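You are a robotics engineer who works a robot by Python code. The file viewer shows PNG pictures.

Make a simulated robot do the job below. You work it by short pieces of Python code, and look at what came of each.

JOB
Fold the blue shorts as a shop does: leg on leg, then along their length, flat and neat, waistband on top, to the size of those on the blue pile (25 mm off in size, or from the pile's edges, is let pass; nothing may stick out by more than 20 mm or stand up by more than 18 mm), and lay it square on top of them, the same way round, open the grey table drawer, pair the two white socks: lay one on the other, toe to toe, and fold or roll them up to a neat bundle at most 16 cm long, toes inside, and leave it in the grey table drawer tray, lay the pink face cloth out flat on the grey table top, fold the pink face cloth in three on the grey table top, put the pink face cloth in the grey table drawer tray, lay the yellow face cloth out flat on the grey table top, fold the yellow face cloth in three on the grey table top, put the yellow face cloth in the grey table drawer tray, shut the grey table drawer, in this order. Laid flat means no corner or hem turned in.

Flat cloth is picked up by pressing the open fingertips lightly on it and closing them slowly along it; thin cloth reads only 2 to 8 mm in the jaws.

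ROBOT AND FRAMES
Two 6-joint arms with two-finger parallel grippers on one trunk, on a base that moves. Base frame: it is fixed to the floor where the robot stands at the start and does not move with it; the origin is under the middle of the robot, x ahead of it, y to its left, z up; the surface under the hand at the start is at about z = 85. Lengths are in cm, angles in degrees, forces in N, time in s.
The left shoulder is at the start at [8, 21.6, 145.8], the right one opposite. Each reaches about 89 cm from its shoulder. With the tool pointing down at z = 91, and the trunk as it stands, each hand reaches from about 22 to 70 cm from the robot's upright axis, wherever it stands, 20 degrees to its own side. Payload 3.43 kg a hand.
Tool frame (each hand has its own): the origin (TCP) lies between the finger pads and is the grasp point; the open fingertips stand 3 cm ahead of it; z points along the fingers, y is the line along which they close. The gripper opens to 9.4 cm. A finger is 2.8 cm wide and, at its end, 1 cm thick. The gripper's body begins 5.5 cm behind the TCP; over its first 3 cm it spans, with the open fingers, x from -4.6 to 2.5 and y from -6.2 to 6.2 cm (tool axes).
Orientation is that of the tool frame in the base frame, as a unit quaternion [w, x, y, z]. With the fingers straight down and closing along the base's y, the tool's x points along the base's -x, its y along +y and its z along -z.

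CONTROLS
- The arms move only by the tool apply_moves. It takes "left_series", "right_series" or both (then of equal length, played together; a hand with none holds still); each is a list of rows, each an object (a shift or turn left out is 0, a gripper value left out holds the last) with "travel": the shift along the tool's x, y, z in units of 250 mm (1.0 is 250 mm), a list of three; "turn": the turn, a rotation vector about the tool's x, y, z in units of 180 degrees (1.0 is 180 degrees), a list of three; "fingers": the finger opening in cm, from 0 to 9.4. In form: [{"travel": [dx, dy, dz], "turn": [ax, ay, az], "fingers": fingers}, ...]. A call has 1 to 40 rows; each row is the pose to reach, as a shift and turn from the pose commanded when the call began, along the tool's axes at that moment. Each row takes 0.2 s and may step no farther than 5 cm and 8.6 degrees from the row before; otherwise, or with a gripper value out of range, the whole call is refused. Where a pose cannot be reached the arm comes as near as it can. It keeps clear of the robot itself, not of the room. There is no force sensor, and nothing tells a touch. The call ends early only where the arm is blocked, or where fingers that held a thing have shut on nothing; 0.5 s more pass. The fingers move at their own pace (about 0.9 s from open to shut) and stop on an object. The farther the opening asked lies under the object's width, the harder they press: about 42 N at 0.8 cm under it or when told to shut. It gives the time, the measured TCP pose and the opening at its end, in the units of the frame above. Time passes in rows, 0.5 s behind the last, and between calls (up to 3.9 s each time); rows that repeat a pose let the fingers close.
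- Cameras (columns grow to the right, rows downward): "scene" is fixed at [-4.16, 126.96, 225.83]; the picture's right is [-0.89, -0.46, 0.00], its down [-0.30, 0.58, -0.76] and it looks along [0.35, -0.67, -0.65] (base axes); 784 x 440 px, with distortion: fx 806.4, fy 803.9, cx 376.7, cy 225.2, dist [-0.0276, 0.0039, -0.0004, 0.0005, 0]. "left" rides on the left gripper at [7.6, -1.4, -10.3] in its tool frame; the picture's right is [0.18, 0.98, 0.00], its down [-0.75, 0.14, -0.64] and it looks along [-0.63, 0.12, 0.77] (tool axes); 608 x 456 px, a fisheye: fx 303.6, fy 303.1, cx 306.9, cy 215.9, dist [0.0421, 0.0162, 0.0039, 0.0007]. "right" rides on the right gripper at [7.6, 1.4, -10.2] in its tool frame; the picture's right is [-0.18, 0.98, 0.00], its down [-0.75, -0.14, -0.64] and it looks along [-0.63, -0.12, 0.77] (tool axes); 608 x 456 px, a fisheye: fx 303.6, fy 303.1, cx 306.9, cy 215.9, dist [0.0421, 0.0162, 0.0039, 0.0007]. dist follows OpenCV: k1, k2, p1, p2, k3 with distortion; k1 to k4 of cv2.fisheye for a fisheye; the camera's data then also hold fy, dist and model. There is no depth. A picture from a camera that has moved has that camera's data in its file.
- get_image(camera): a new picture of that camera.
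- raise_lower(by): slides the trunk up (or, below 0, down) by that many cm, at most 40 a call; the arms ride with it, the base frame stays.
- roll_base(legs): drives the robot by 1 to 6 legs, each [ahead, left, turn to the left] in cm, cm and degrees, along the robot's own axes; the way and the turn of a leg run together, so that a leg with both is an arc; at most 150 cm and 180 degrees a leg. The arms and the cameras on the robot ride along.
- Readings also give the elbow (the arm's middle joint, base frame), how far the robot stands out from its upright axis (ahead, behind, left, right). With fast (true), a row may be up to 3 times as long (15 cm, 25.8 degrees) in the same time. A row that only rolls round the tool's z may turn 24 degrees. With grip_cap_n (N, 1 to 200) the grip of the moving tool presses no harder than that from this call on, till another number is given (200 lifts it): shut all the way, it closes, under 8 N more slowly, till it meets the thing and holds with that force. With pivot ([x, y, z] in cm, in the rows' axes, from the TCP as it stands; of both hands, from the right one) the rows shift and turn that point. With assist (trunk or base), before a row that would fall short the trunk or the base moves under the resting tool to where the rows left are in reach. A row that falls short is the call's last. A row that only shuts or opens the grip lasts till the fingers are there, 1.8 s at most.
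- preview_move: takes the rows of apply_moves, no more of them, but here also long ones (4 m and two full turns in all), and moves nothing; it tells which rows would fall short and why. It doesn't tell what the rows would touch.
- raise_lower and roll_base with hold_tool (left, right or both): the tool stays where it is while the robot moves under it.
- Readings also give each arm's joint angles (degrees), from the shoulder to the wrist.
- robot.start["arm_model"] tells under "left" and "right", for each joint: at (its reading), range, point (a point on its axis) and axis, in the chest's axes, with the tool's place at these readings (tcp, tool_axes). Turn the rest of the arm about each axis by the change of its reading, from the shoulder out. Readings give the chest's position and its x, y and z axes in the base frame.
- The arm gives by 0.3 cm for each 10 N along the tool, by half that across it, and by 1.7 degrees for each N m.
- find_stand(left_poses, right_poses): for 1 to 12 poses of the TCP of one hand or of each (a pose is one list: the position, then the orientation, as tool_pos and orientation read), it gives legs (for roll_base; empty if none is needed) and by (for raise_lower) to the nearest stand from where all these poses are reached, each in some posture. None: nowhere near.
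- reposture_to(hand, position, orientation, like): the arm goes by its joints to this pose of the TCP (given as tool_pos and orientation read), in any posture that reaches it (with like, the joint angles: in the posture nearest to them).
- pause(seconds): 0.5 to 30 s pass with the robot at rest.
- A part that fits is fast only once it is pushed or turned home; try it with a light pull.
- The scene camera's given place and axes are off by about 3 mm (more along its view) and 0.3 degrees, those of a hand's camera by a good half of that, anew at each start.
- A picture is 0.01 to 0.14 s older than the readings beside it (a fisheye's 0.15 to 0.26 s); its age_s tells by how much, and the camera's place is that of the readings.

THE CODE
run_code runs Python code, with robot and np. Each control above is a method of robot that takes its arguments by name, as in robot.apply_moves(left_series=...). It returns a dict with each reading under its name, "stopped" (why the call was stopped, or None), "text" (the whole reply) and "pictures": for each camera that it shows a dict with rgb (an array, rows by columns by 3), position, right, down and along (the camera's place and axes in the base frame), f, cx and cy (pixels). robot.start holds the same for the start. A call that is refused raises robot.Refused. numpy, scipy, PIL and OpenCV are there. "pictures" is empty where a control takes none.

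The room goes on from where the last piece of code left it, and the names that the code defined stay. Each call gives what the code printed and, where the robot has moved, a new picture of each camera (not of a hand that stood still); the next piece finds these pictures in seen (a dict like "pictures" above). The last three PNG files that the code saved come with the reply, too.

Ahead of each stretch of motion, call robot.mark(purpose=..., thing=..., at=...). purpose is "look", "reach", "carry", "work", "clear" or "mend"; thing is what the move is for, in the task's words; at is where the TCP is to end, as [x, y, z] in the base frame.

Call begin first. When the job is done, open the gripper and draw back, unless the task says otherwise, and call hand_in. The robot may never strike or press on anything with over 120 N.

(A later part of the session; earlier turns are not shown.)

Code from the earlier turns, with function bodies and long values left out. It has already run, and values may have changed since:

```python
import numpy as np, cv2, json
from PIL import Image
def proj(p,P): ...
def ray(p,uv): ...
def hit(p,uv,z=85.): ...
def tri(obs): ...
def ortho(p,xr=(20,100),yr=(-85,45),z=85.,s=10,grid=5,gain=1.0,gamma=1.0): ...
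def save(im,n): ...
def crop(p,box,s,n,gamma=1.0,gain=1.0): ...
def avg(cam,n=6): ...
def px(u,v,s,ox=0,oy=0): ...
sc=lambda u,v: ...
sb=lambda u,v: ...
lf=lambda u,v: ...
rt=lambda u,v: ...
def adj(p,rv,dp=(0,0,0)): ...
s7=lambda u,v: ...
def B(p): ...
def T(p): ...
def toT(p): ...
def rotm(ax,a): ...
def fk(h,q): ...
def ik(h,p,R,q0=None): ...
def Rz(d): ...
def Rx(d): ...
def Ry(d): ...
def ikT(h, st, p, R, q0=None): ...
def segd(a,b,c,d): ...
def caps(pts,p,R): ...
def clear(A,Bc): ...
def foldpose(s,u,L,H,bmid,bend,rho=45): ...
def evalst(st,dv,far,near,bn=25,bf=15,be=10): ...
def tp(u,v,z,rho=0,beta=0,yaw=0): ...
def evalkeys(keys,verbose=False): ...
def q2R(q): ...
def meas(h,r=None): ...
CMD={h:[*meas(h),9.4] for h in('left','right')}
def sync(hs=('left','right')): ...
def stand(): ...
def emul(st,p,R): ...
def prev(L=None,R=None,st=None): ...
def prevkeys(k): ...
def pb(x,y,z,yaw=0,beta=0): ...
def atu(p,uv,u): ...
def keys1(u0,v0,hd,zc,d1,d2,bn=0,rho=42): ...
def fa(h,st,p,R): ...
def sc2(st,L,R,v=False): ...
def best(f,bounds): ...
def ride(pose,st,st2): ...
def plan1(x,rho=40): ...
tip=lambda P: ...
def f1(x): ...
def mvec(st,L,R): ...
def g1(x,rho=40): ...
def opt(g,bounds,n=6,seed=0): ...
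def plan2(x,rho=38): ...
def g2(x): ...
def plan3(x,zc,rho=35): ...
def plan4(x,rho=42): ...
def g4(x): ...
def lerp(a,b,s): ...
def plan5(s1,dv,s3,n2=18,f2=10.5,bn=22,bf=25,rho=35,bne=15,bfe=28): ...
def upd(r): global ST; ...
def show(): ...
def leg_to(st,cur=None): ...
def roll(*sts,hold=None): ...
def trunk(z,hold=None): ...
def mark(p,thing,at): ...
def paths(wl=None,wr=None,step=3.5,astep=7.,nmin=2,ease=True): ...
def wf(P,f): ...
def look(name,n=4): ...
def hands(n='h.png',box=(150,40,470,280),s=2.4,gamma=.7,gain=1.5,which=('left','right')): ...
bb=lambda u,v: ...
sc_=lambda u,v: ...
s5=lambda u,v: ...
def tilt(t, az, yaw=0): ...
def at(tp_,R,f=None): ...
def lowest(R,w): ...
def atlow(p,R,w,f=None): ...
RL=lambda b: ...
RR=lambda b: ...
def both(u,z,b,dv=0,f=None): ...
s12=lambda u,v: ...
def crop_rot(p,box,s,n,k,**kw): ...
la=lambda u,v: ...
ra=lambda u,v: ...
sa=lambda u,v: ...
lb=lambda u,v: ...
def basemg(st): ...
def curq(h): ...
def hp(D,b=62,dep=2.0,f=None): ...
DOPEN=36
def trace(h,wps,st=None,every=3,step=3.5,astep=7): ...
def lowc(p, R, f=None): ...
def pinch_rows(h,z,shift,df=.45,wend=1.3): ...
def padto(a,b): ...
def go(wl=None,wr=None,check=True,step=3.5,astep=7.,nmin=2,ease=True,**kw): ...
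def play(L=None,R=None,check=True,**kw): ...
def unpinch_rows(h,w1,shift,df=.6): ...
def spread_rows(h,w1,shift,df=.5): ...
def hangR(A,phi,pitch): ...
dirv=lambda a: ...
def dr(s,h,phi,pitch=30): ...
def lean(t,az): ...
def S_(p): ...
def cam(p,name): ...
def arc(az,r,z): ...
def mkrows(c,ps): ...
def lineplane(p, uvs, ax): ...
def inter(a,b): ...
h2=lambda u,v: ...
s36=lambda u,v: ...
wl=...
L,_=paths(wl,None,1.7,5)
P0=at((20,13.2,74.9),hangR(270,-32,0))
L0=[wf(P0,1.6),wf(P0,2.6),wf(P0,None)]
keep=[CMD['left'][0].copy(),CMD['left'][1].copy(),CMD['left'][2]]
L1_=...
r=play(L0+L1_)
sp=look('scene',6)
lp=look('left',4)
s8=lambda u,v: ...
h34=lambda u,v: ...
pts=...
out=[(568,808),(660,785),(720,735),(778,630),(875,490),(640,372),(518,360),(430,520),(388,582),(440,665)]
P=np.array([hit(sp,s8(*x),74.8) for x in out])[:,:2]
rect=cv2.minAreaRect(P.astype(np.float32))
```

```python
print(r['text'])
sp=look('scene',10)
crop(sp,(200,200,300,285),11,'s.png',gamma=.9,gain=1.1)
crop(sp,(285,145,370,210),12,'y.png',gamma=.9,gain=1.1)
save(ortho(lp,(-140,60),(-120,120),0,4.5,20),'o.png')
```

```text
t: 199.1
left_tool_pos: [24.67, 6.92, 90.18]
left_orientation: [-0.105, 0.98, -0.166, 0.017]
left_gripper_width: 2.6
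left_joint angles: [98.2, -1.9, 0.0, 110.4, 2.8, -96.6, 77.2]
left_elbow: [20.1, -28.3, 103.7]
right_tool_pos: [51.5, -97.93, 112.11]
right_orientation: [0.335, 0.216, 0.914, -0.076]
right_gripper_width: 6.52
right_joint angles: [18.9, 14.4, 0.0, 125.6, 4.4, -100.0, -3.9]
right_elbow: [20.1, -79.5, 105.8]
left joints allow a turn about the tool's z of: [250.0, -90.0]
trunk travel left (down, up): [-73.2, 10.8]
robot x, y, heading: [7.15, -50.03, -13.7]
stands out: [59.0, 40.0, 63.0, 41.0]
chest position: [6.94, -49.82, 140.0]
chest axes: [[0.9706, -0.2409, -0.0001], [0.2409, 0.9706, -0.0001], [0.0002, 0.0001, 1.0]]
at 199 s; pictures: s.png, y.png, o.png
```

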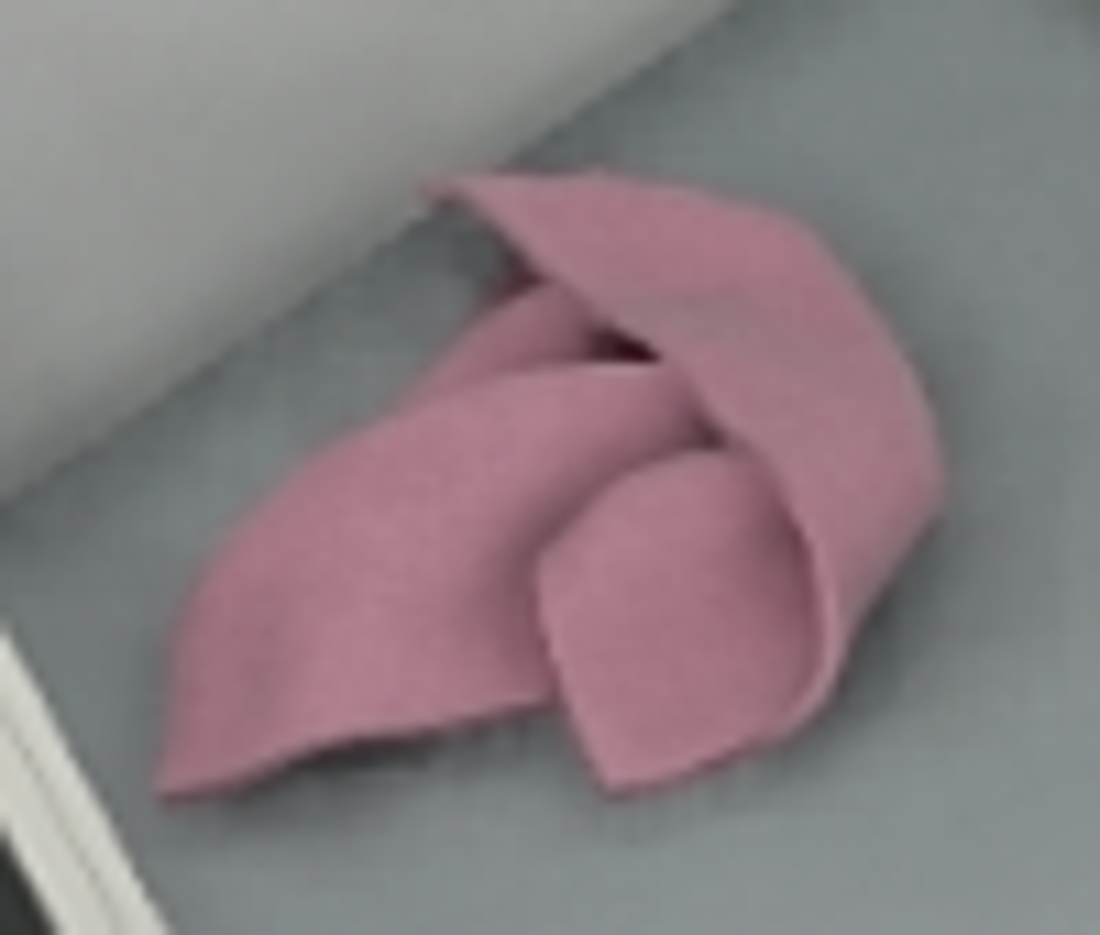

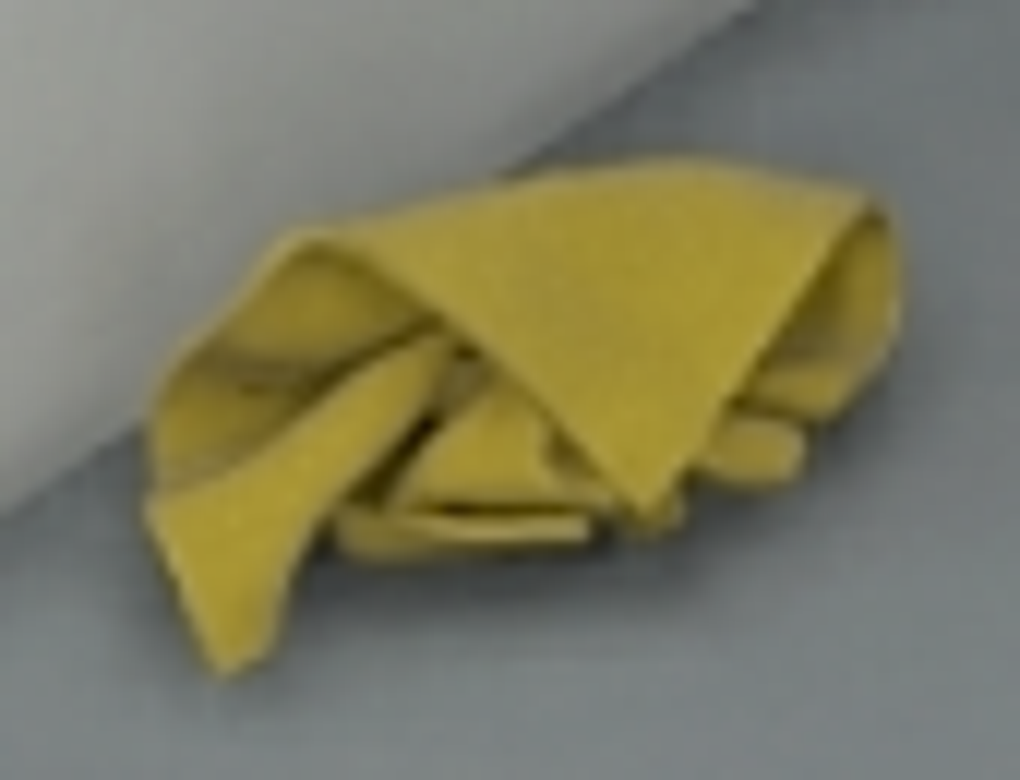

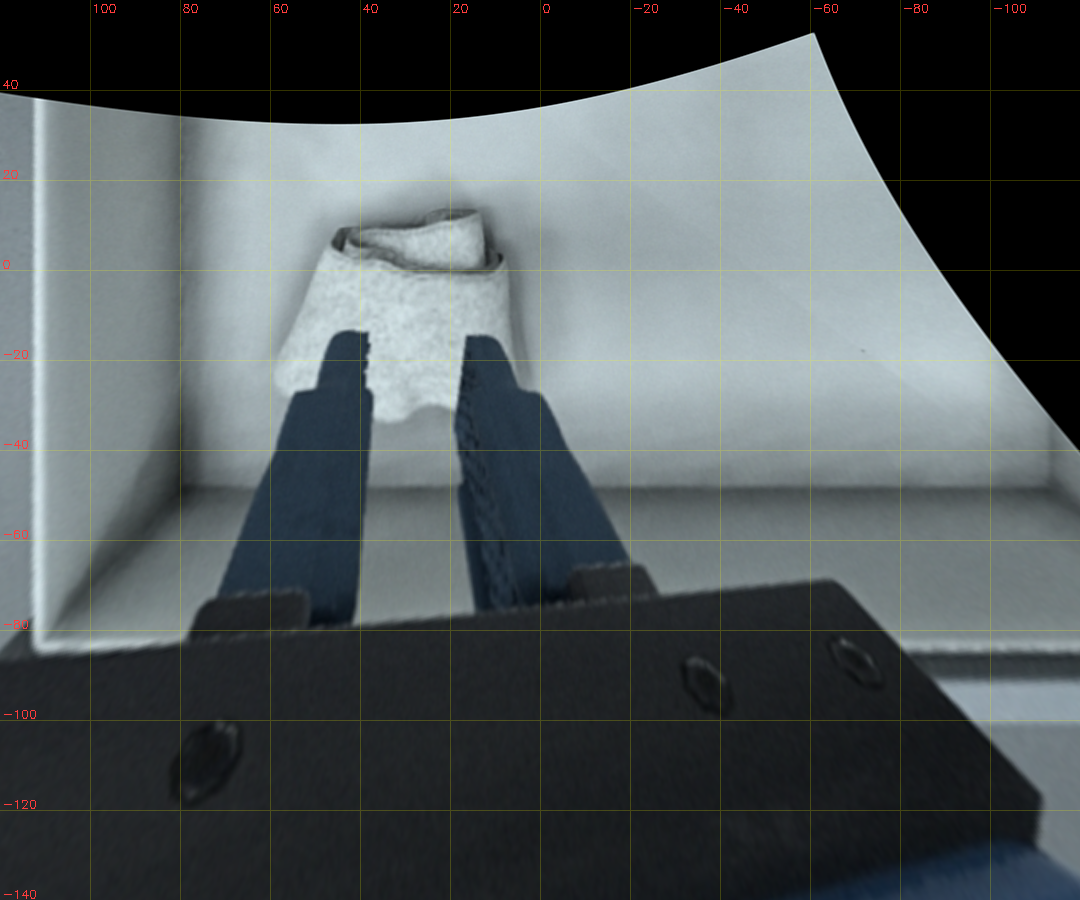

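```python
lp=look('left',6)
im=(np.clip((lp['rgb']/255.)**.7*1.1,0,1)*255).astype(np.uint8);im=cv2.resize(im,None,fx=2,fy=2,interpolation=cv2.INTER_CUBIC)
for u_ in(-20,-40,-60,-80,-120,-160):
    for v_ in range(-160,161,40):
        q=proj(lp,np.array([u_,v_,0.]))*2
        if 0<q[0]<1216 and 0<q[1]<912: cv2.circle(im,(int(q[0]),int(q[1])),3,(255,0,0),-1);cv2.putText(im,f'{u_},{v_}',(int(q[0])+3,int(q[1])),0,.35,(255,255,0),1)
save(im,'h.png')
print(stand(),DOPEN)
```

```text
(np.float64(17.063891429567924), np.float64(-47.57044260126155), -2.0999999999999996, 140.0) 36
at 199 s; pictures: h.png
```

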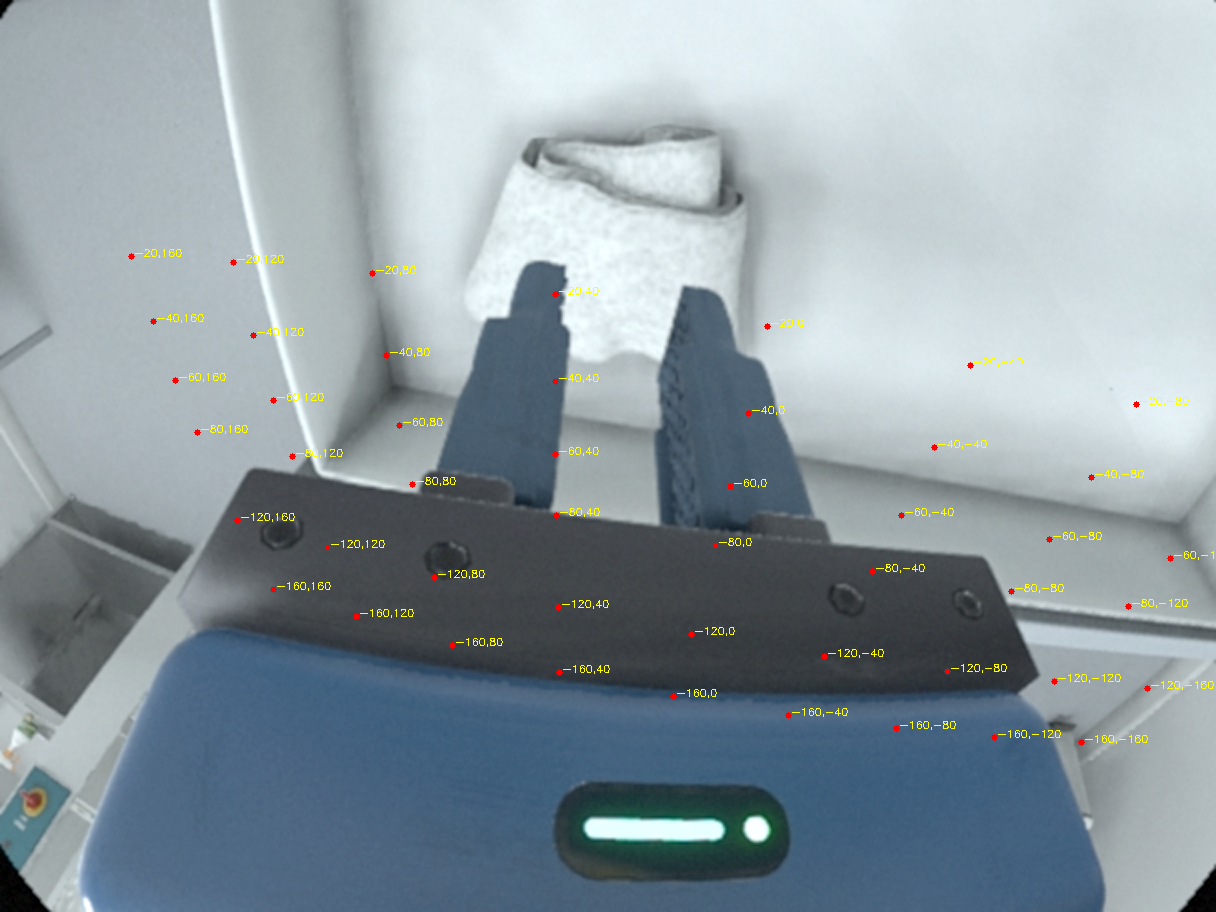

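```python
mark('reach','the grey table drawer',(2.9,12.4,90))
r=roll((-3,-47.6,-2.1));show()
Rp=hangR(270,-10,0)
wl=[at((2.0,16.5,82.5),Rp),at((2.8,17,78.8),Rp),at((6,17,78.5),Rp)]
L,_=paths(wl,None,2.0,6);print(prev(L+[at((16.6,17,78.5),Rp)]))
sp=look('scene',4);lp=look('left',3)
crop(sp,(430,240,700,440),4,'s.png',gamma=1.1)
```

```text
stand [ -3.5 -47.5  -2.3 140. ] t 201.3
left tip [ 2.55 12.42 87.22] cmd [ 2.55 12.42 87.22] z [ 0.03  0.21 -0.98] w 2.6 q [98.1, -2.0, 0.0, 110.4, 2.7, -96.5, 77.2]
right tip [ 51.51 -86.03 109.88] cmd [ 51.51 -86.03 109.88] z [ 0.62 -0.16 -0.76] w 6.52 q [18.9, 14.4, 0.0, 125.6, 4.4, -100.0, -3.9]
every row is in reach
at 201 s; pictures: scene, right, left, s.png
```

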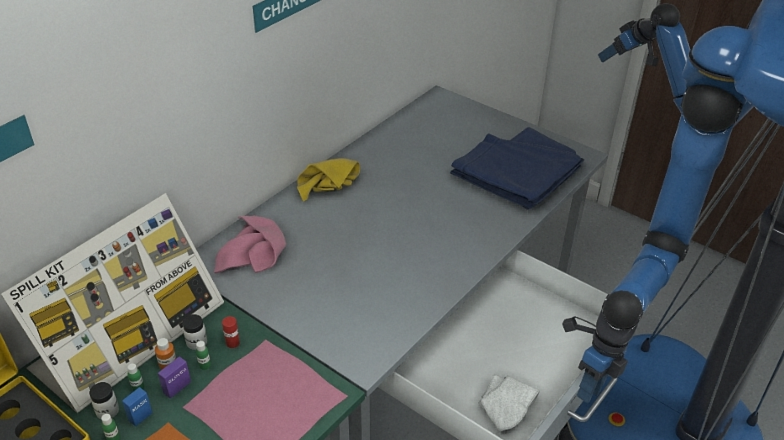

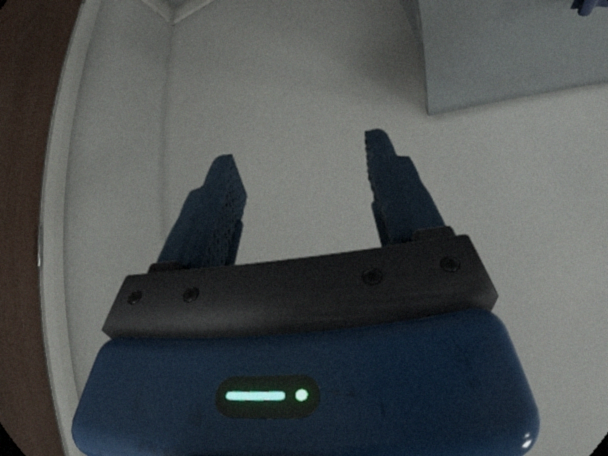

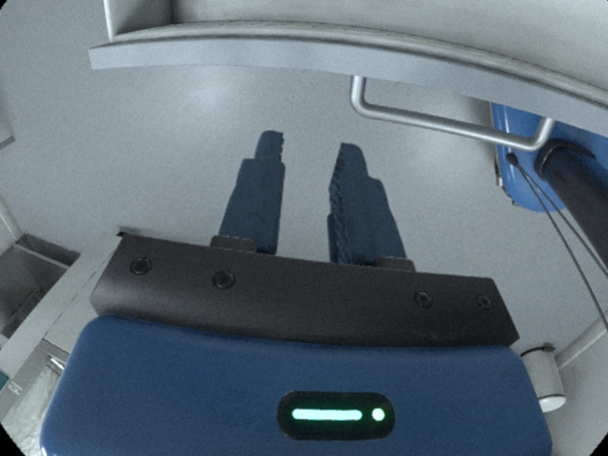

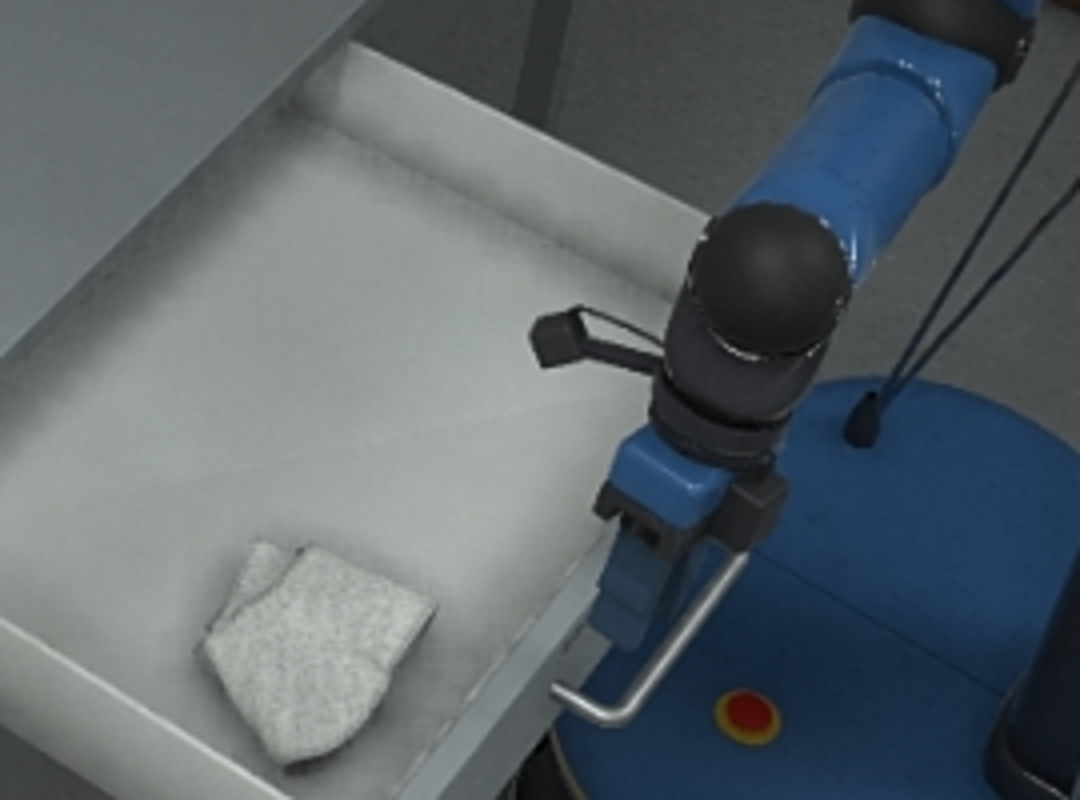

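```python
Rp=hangR(270,-10,0)
A_,_=paths([at((2.0,16.5,82.5),Rp),at((2.6,17,79),Rp),at((4.2,17,78.5),Rp)],None,2.2,6)
B_=[at((u_,17,78.5),Rp) for u_ in(4.8,5.7,6.9,8.2,9.5,10.8,12.1,13.3,14.4,15.3,15.9,16.3,16.55)]
mark('work','the grey table drawer',(16.5,16.5,81.5))
r=play(A_+B_)
wl=[at((15.0,17,82),Rp),at((16,17.5,88),hangR(262,-12,0)),at((30,20,97),lean(22,60)@hangR(205,0,0)),at((46,21,102),lean(35,35)@hangR(145,0,0)),at((61,22,104),tilt(45,10),5.5)]
rows=trace('left',wl,every=4,step=4,astep=7.6);print(len(rows),prev(rows))
sp=look('scene',4);print('panel',hit(sp,np.array([0,0.]),82) is not None)
save(ortho(sp,(0,50),(-35,40),81.5,12,5,gamma=1.0),'o.png')
```

```text
0 [15.4 17.  80.4] [ 78.   8.  87.  -2. -85. 104.] 29 elbow [  7. -18. 105.]
4 [16.4 17.7 88.9] [ 78.   8. 101.  -1. -97.  93.] 18 elbow [  8. -18. 105.]
8 [21.7 18.9 93.5] [ 72.  12. 105.  -1. -99.  75.] 16 elbow [  9. -16. 105.]
12 [30.3 20.  97.1] [ 64.  17. 102.   1. -97.  52.] 18 elbow [ 12. -14. 106.]
16 [ 38.8  20.7 100.3] [ 59.  21.  99.   5. -90.  26.] 25 elbow [ 15. -12. 108.]
20 [ 47.2  21.1 102.2] [ 55.  28.  90.  12. -83.   1.] 32 elbow [ 18. -10. 110.]
24 [ 54.8  21.6 103.4] [ 53.  35.  76.  21. -75. -21.] 40 elbow [ 21.  -8. 113.]
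28 [ 61.  22. 104.] [ 51.  45.  58.  29. -68. -42.] 47 elbow [ 24.  -5. 117.]
29 every row is in reach
panel True
at 206 s; pictures: scene, left, o.png
```

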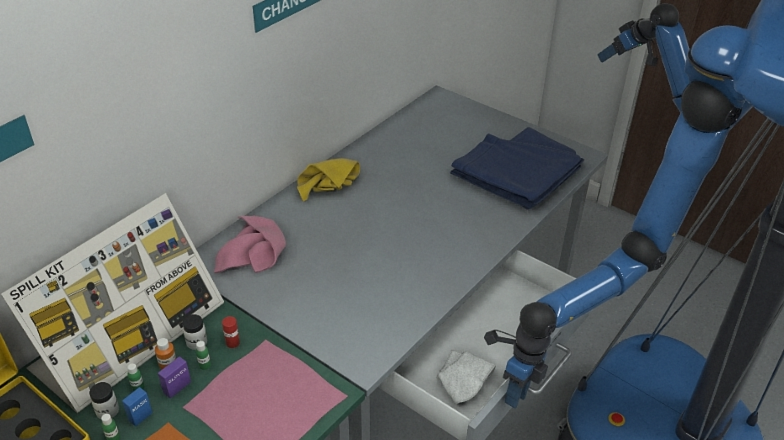

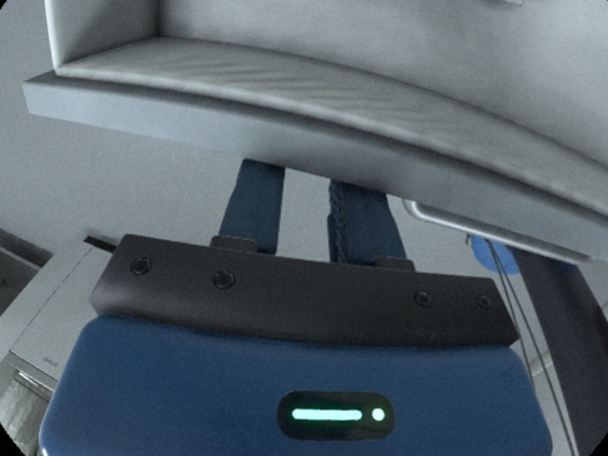

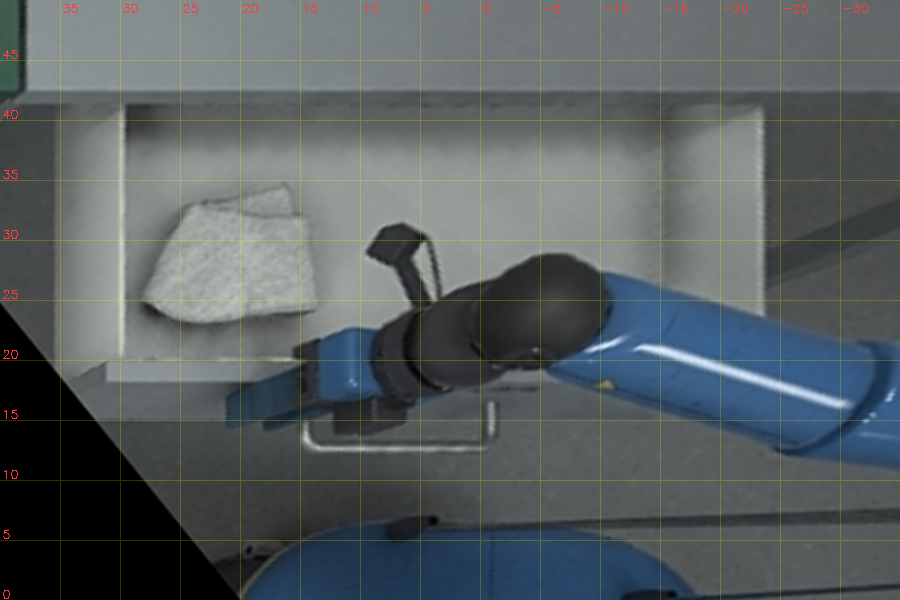

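```python
DOPEN=24
mark('reach','the pink face cloth',(59,21.6,106))
r=play(rows);show()
for s_ in np.linspace(0,1,8):
    st=(-3.5+s_*4.5,-47.5+s_*51,-2.3*(1-s_),140);print(np.round(st,1),round(basemg(st),1),{k:round(x) for k,x in fa('left',st,CMD['left'][0],CMD['left'][1])[0].items()})
sp=look('scene',4);lp=look('left',4)
crop(lp,(100,0,500,260),3,'h.png',gamma=.8,gain=1.2)
```

```text
stand [ -3.5 -47.5  -2.3 140. ] t 212.0
left tip [ 61.13  21.98 103.91] cmd [ 61.  22. 104.] z [ 0.7   0.12 -0.71] w 5.52 q [51.4, 44.9, 0.0, 58.3, 28.7, -68.1, -41.0]
right tip [ 51.66 -86.03 109.81] cmd [ 51.51 -86.03 109.88] z [ 0.62 -0.16 -0.76] w 6.52 q [18.9, 14.4, 0.0, 125.6, 4.4, -100.0, -3.9]
[ -3.5 -47.5  -2.3 140. ] 12.7 {'reach': 11, 'yawin': 105, 'yawout': 56, 'el': 89, 'wr': 47, 'sh': 111}
[ -2.9 -40.2  -2.  140. ] 9.0 {'reach': 21, 'yawin': 100, 'yawout': 61, 'el': 69, 'wr': 41, 'sh': 100}
[ -2.2 -32.9  -1.6 140. ] 8.4 {'reach': 31, 'yawin': 94, 'yawout': 67, 'el': 55, 'wr': 38, 'sh': 92}
[ -1.6 -25.6  -1.3 140. ] 7.8 {'reach': 40, 'yawin': 87, 'yawout': 74, 'el': 44, 'wr': 36, 'sh': 85}
[ -0.9 -18.4  -1.  140. ] 3.3 {'reach': 47, 'yawin': 78, 'yawout': 83, 'el': 36, 'wr': 35, 'sh': 80}
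[ -0.3 -11.1  -0.7 140. ] 2.6 {'reach': 52, 'yawin': 68, 'yawout': 93, 'el': 31, 'wr': 34, 'sh': 76}
[  0.4  -3.8  -0.3 140. ] 2.1 {'reach': 55, 'yawin': 57, 'yawout': 104, 'el': 28, 'wr': 33, 'sh': 74}
[  1.    3.5  -0.  140. ] 4.7 {'reach': 55, 'yawin': 45, 'yawout': 116, 'el': 28, 'wr': 31, 'sh': 74}
at 212 s; pictures: scene, left, h.png
```

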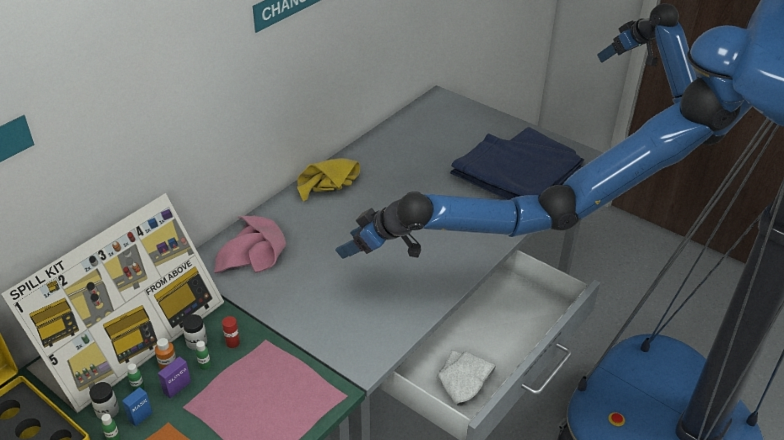

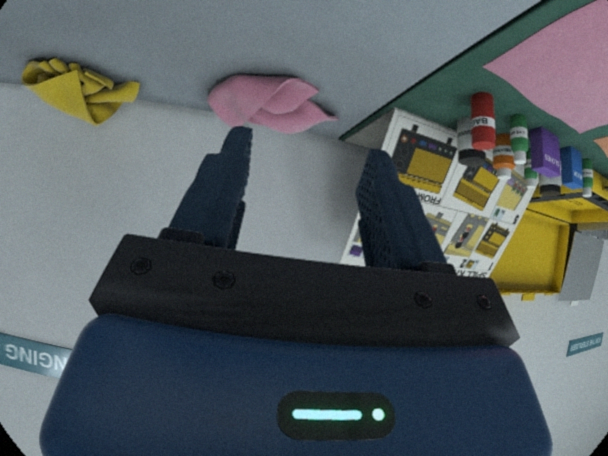

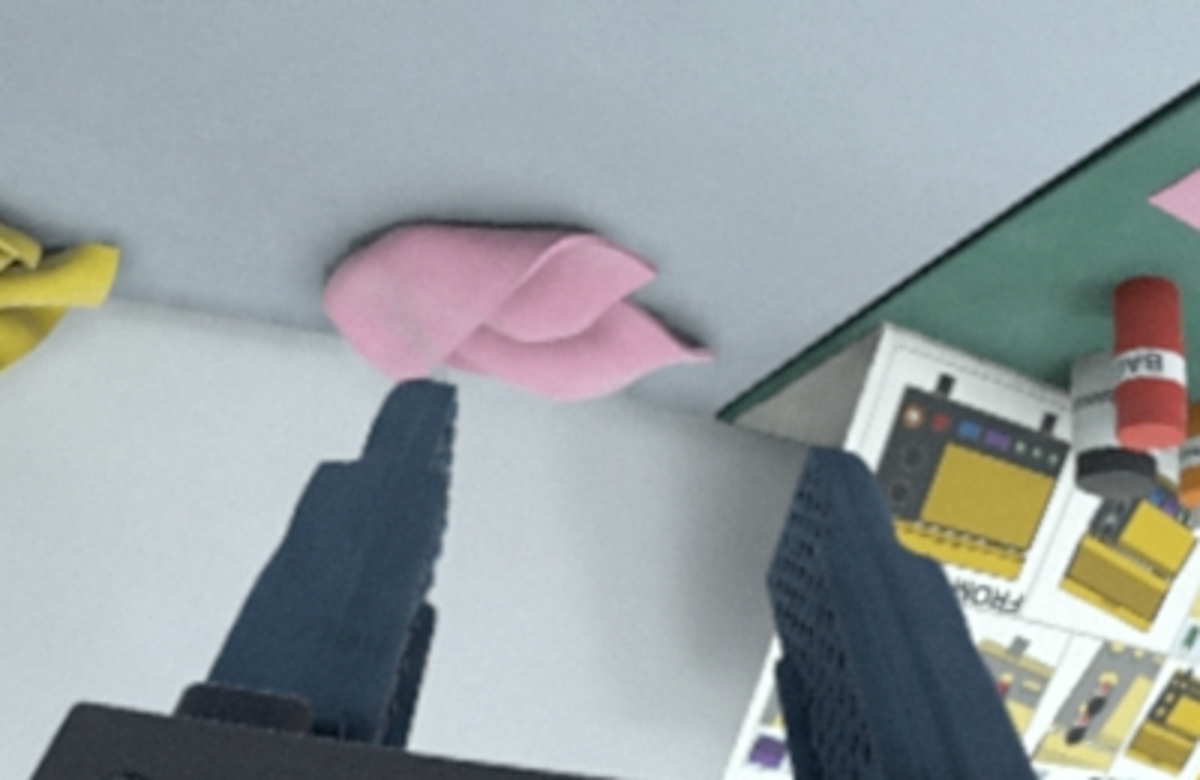

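```python
sp0,lp0=look('scene',8),look('left',6)
s11=lambda u,v:px(u,v,11,200,200);h3=lambda u,v:px(u,v,3,100,0)
for k,(a,b) in {'A':((160,795),(712,357)),'B':((615,795),(657,272)),'bend':((780,738),(590,235))}.items(): print(k,tri([(sp0,s11(*a)),(lp0,h3(*b))]))
r=roll((-2,1,0),(2,3.5,0),hold='left');show();print(r['text'][-300:])
sp=look('scene',4);rp=look('right',4)
```

```text
A (array([94.31, 35.48, 84.83]), [array([-0. ,  0.4]), array([-0.4,  0.3])])
B (array([86.01, 29.04, 85.09]), [array([-0. ,  0.3]), array([-0.4,  0.4])])
bend (array([84.6 , 25.15, 84.91]), [array([-0. ,  0.2]), array([-0.3,  0.3])])
stand [  2.3   4.1  -0.2 140. ] t 223.9
left tip [ 61.07  21.96 103.83] cmd [ 61.07  21.96 103.83] z [ 0.69  0.12 -0.71] w 5.52 q [-10.1, 6.2, 0.0, 120.9, -14.3, -84.3, 16.0]
right tip [ 58.6  -32.78 109.79] cmd [ 58.6  -32.78 109.79] z [ 0.63 -0.14 -0.76] w 6.52 q [18.9, 14.4, 0.0, 125.6, 4.4, -100.0, -3.9]
, 4.4, -100.0, -3.9]
right_elbow: [16.9, -25.8, 105.8]
trunk travel left (down, up): [-73.2, 10.8]
robot x, y, heading: [3.08, 3.59, -11.8]
stands out: [60.0, 40.0, 38.0, 41.0]
chest position: [2.84, 3.39, 140.0]
chest axes: [[0.9785, -0.2064, -0.0007], [0.2064, 0.9785, -0.0002], [0.0007, 0.0, 1.0]]
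at 224 s; pictures: scene, right
```

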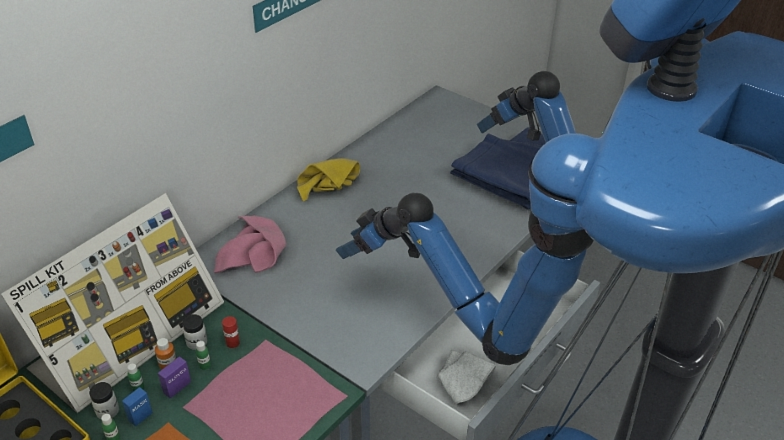

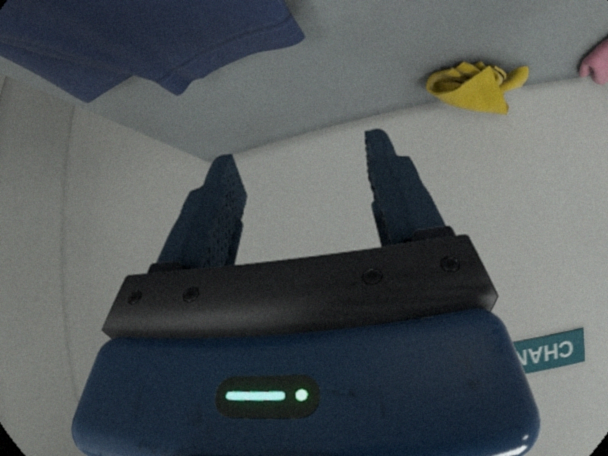

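```python
r=trunk(130)
Rg=tilt(42,0)
wl=[at((72,25,93.5),tilt(43,4)),at((82.2,26.6,90.5),Rg,3.6)]
L,_=paths(wl,None,3.2,7);print(prev(L+[lowc((87.2,26.6,84.8),Rg)]))
mark('reach','the pink face cloth',(85.2,26.6,88))
r=play(L);show()
sp=look('scene',6);lp=look('left',6)
im=np.array(Image.fromarray(lp['rgb'].astype(np.uint8)).crop((140,0,460,220)).resize((1280,880),Image.BICUBIC));im=(np.clip((im/255.)**.8*1.2,0,1)*255).astype(np.uint8)
save(cv2.rotate(im,cv2.ROTATE_180),'h.png')
save(np.hstack([ortho(sp0,(78,104),(12,38),85.2,24,2),ortho(lp,(78,104),(12,38),85.2,24,2,gamma=.8,gain=1.2)]),'o.png')
```

```text
every row is in reach
stand [  2.3   4.1  -0.2 130. ] t 227.8
left tip [82.11 26.54 90.49] cmd [82.2 26.6 90.5] z [ 0.67  0.   -0.74] w 3.58 q [1.5, 36.7, 0.0, 68.6, 0.8, -63.3, -1.2]
right tip [ 58.62 -32.83  99.79] cmd [ 58.61 -32.83  99.87] z [ 0.63 -0.14 -0.76] w 6.52 q [18.9, 14.4, 0.0, 125.5, 4.4, -99.9, -3.9]
at 228 s; pictures: scene, right, left, h.png, o.png
```

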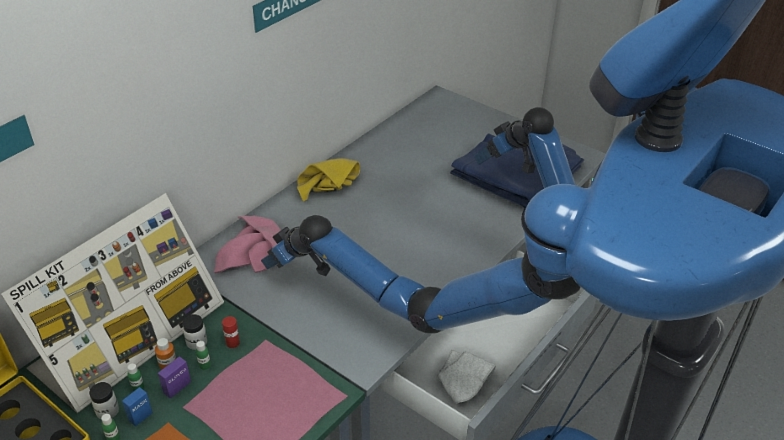

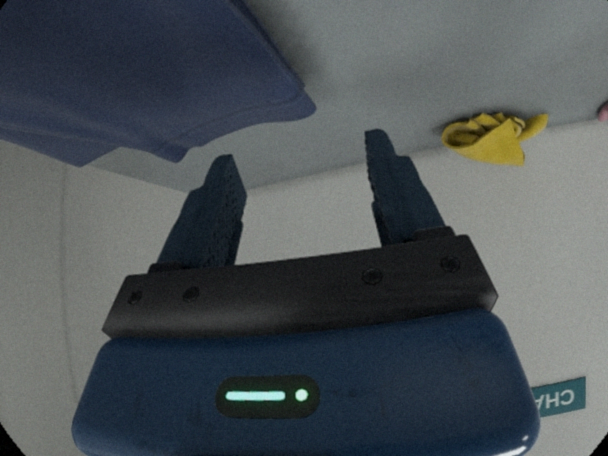

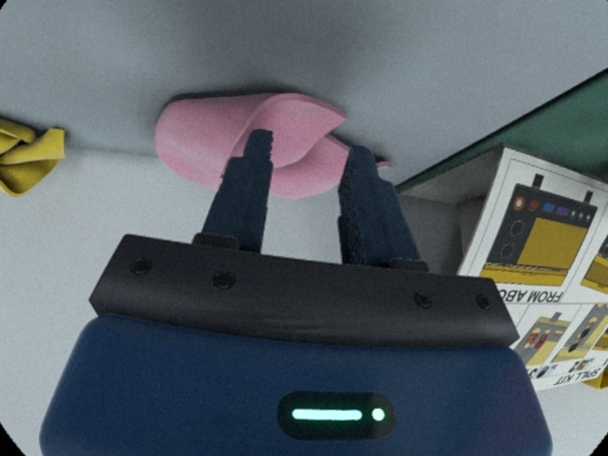

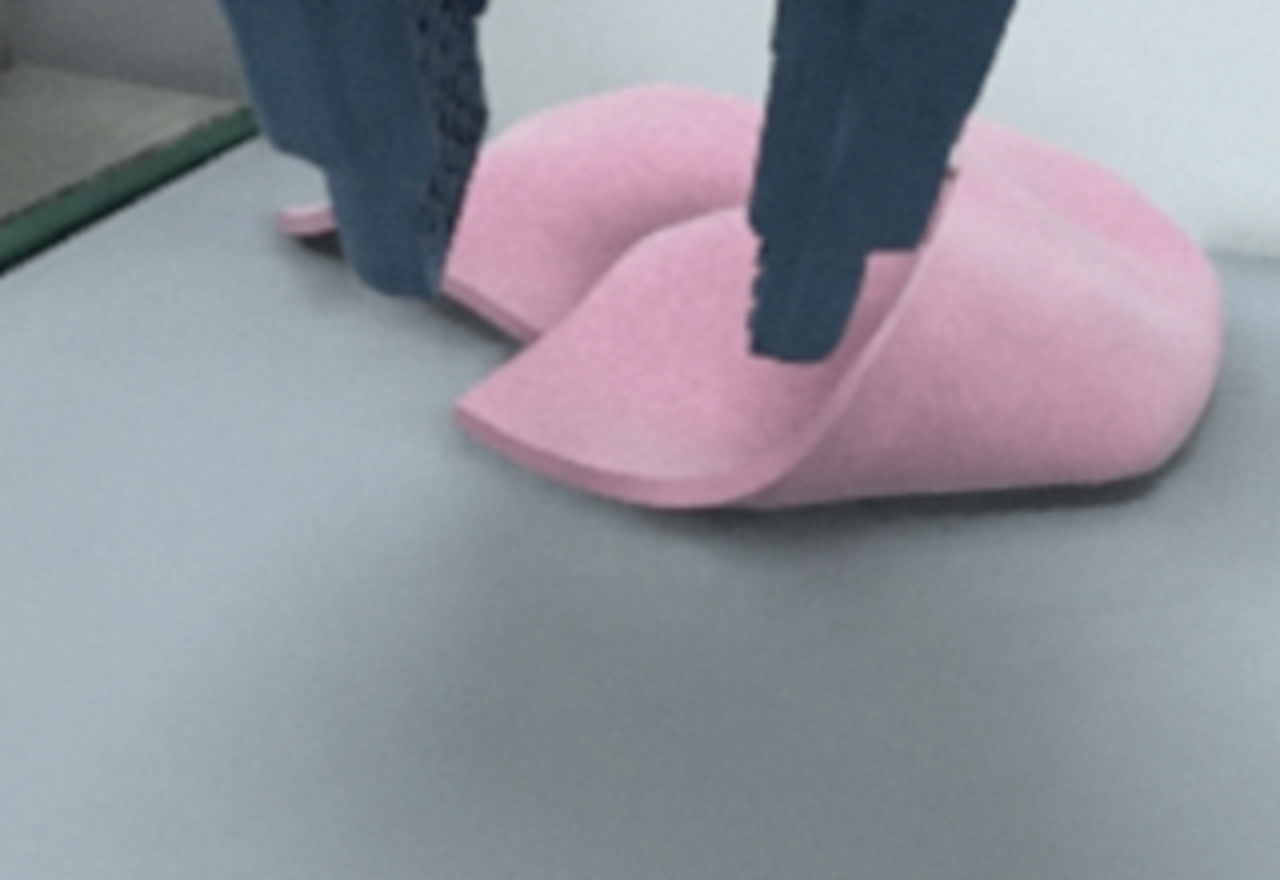

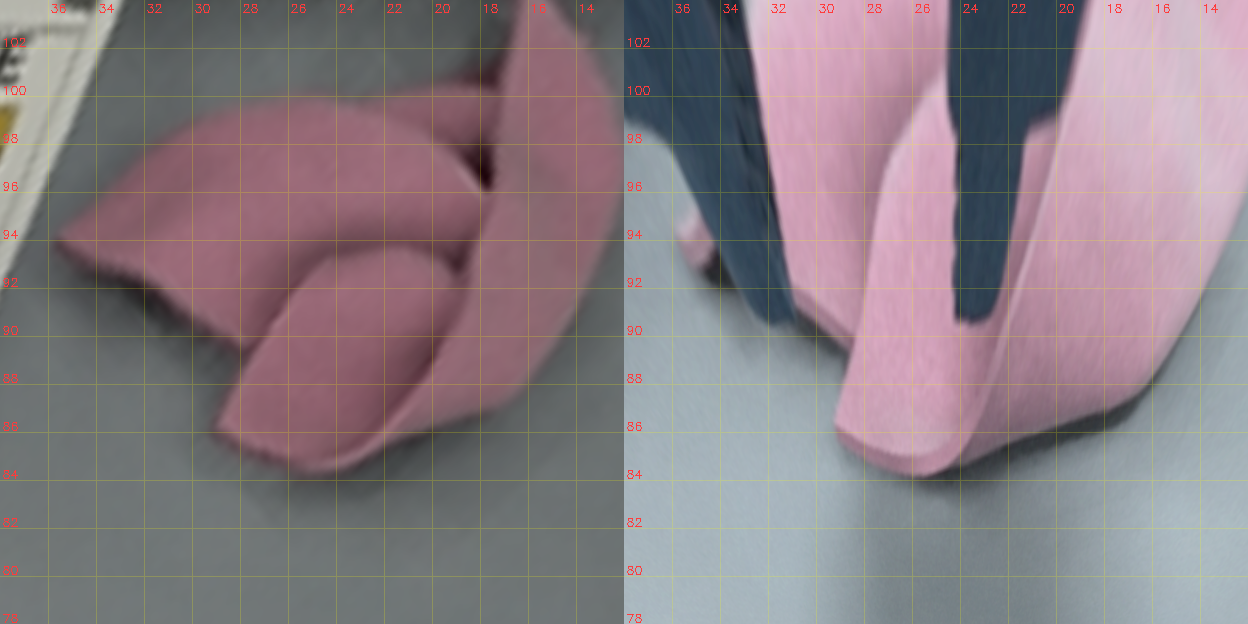

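```python
Rg=Rx(-4)@tilt(42,0)
wl=[lowc((85.4,27.6,87.0),Rg,3.9),lowc((86.4,27.8,85.0),Rg,3.9)]
r=go(wl,None,step=1.4,astep=5);show()
hands('h1.png',box=(190,30,420,200),s=4,which=('left',),gamma=.8,gain=1.2)
rows=pinch_rows('left',None,(0,-.6,0),df=.42,wend=1.2)
r=play(rows);show()
hands('h2.png',box=(190,30,420,200),s=4,which=('left',),gamma=.8,gain=1.2)
```

```text
stand [  2.3   4.1  -0.2 130. ] t 229.8
left tip [87.36 27.82 86.13] cmd [87.44 27.87 85.93] z [ 0.67 -0.05 -0.74] w 3.88 q [3.7, 50.3, 0.0, 35.1, 7.4, -43.6, -5.2]
right tip [ 58.51 -32.82  99.84] cmd [ 58.61 -32.83  99.87] z [ 0.63 -0.14 -0.76] w 6.52 q [18.9, 14.4, 0.0, 125.6, 4.4, -99.9, -3.9]
stand [  2.3   4.1  -0.2 130. ] t 232.2
left tip [87.46 26.85 86.21] cmd [87.44 26.85 85.93] z [ 0.67 -0.05 -0.74] w 0.28 q [2.8, 50.3, 0.0, 35.1, 6.6, -43.4, -3.8]
right tip [ 58.49 -32.82  99.85] cmd [ 58.61 -32.83  99.87] z [ 0.63 -0.14 -0.76] w 6.52 q [18.9, 14.4, 0.0, 125.6, 4.4, -99.9, -3.9]
at 232 s; pictures: scene, left, h1.png, h2.png
```

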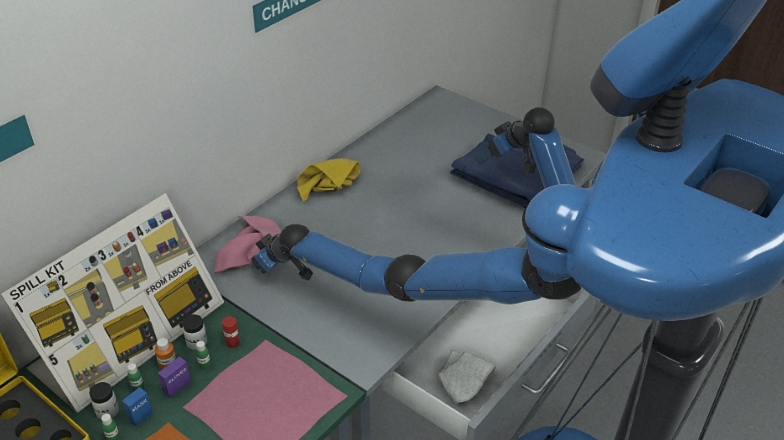

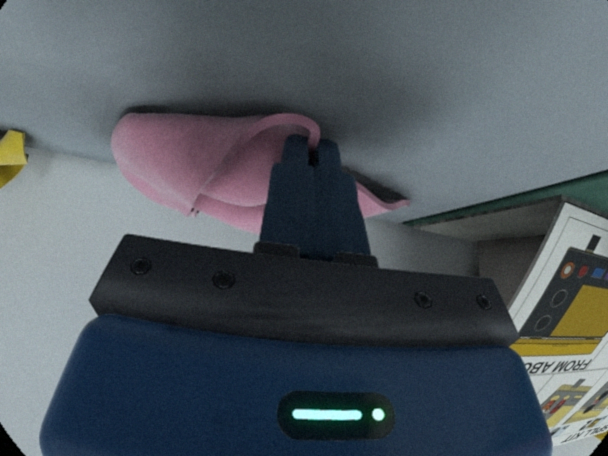

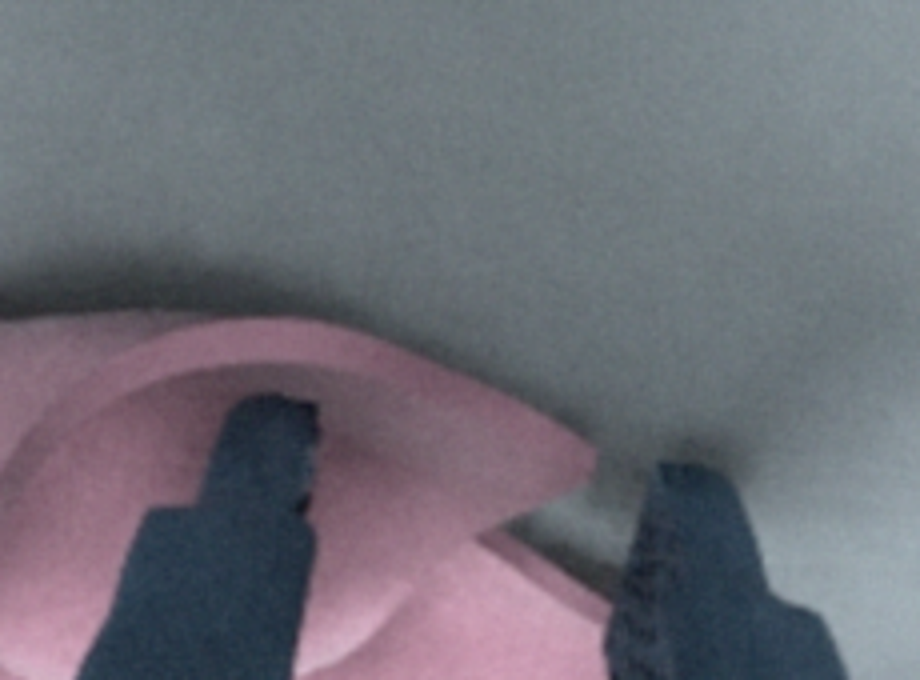

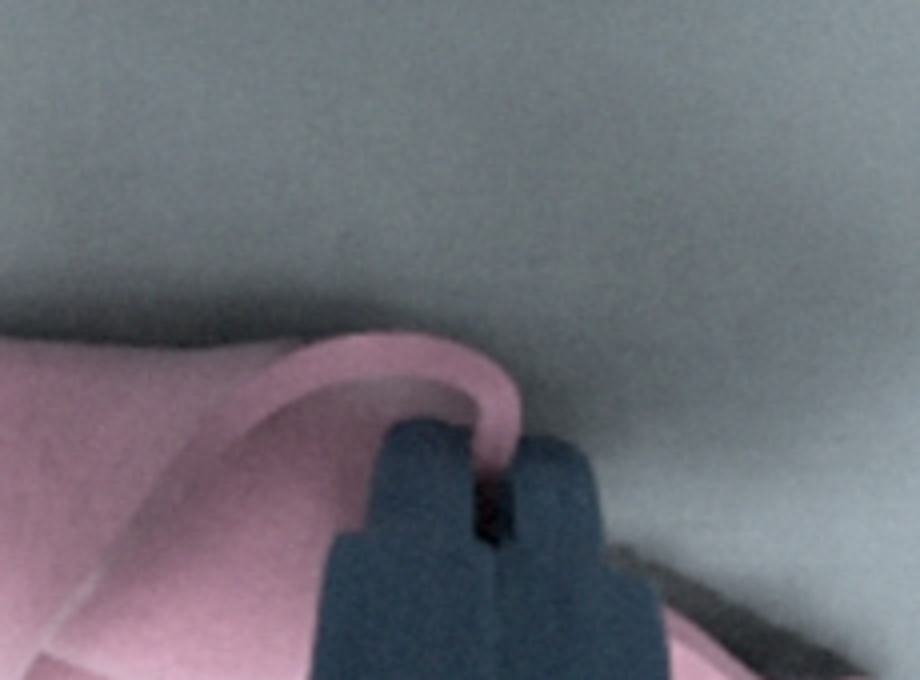

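```python
wl=[at((86.5,26.5,90),Rx(-3)@tilt(42,0)),at((83,24,102),tilt(46,-3,20)),at((77,19,116),tilt(54,-7,58)),at((72,15,127),tilt(60,-10,90))]
rows=trace('left',wl,every=4,step=2.6,astep=6.5);print(len(rows),prev(rows))
mark('carry','the pink face cloth',(69.5,15.4,128.5))
r=play(rows);show()
sp=look('scene',6);rp=look('right',4);lp=look('left',3)
crop(sp,(170,60,400,290),4.5,'s.png',gamma=.9)
crop(rp,(0,0,608,456),1.8,'r.png',gamma=.8,gain=1.2)
```

```text
0 [87.1 26.7 87.4] [  2.  48.  42.   5. -48.  -3.] 40 elbow [ 40.  27. 108.]
4 [85.4 25.8 94.4] [  1.  43.  64.   3. -63.   5.] 52 elbow [ 38.  26. 106.]
8 [ 82.1  23.3 104.4] [ -1.  41.  84.   2. -78.  24.] 37 elbow [ 37.  25. 105.]
12 [ 77.5  19.4 114.9] [ -5.  42. 102.   2. -91.  54.] 24 elbow [ 37.  23. 105.]
16 [ 73.9  16.5 122.8] [  -8.   46.  111.    1. -100.   78.] 15 elbow [ 39.  22. 108.]
19 [ 72.  15. 127.] [ -10.   49.  115.    0. -104.   90.] 11 elbow [ 40.  21. 109.]
20 every row is in reach
stand [  2.3   4.1  -0.2 130. ] t 236.7
left tip [ 71.97  14.93 126.94] cmd [ 72.  15. 127.] z [ 0.85 -0.16 -0.5 ] w 0.22 q [-8.9, 49.3, 0.0, 114.5, 1.0, -103.7, 90.0]
right tip [ 58.56 -32.81  99.81] cmd [ 58.61 -32.83  99.87] z [ 0.63 -0.14 -0.76] w 6.52 q [18.9, 14.4, 0.0, 125.6, 4.4, -100.0, -3.9]
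at 237 s; pictures: scene, left, s.png, r.png
```

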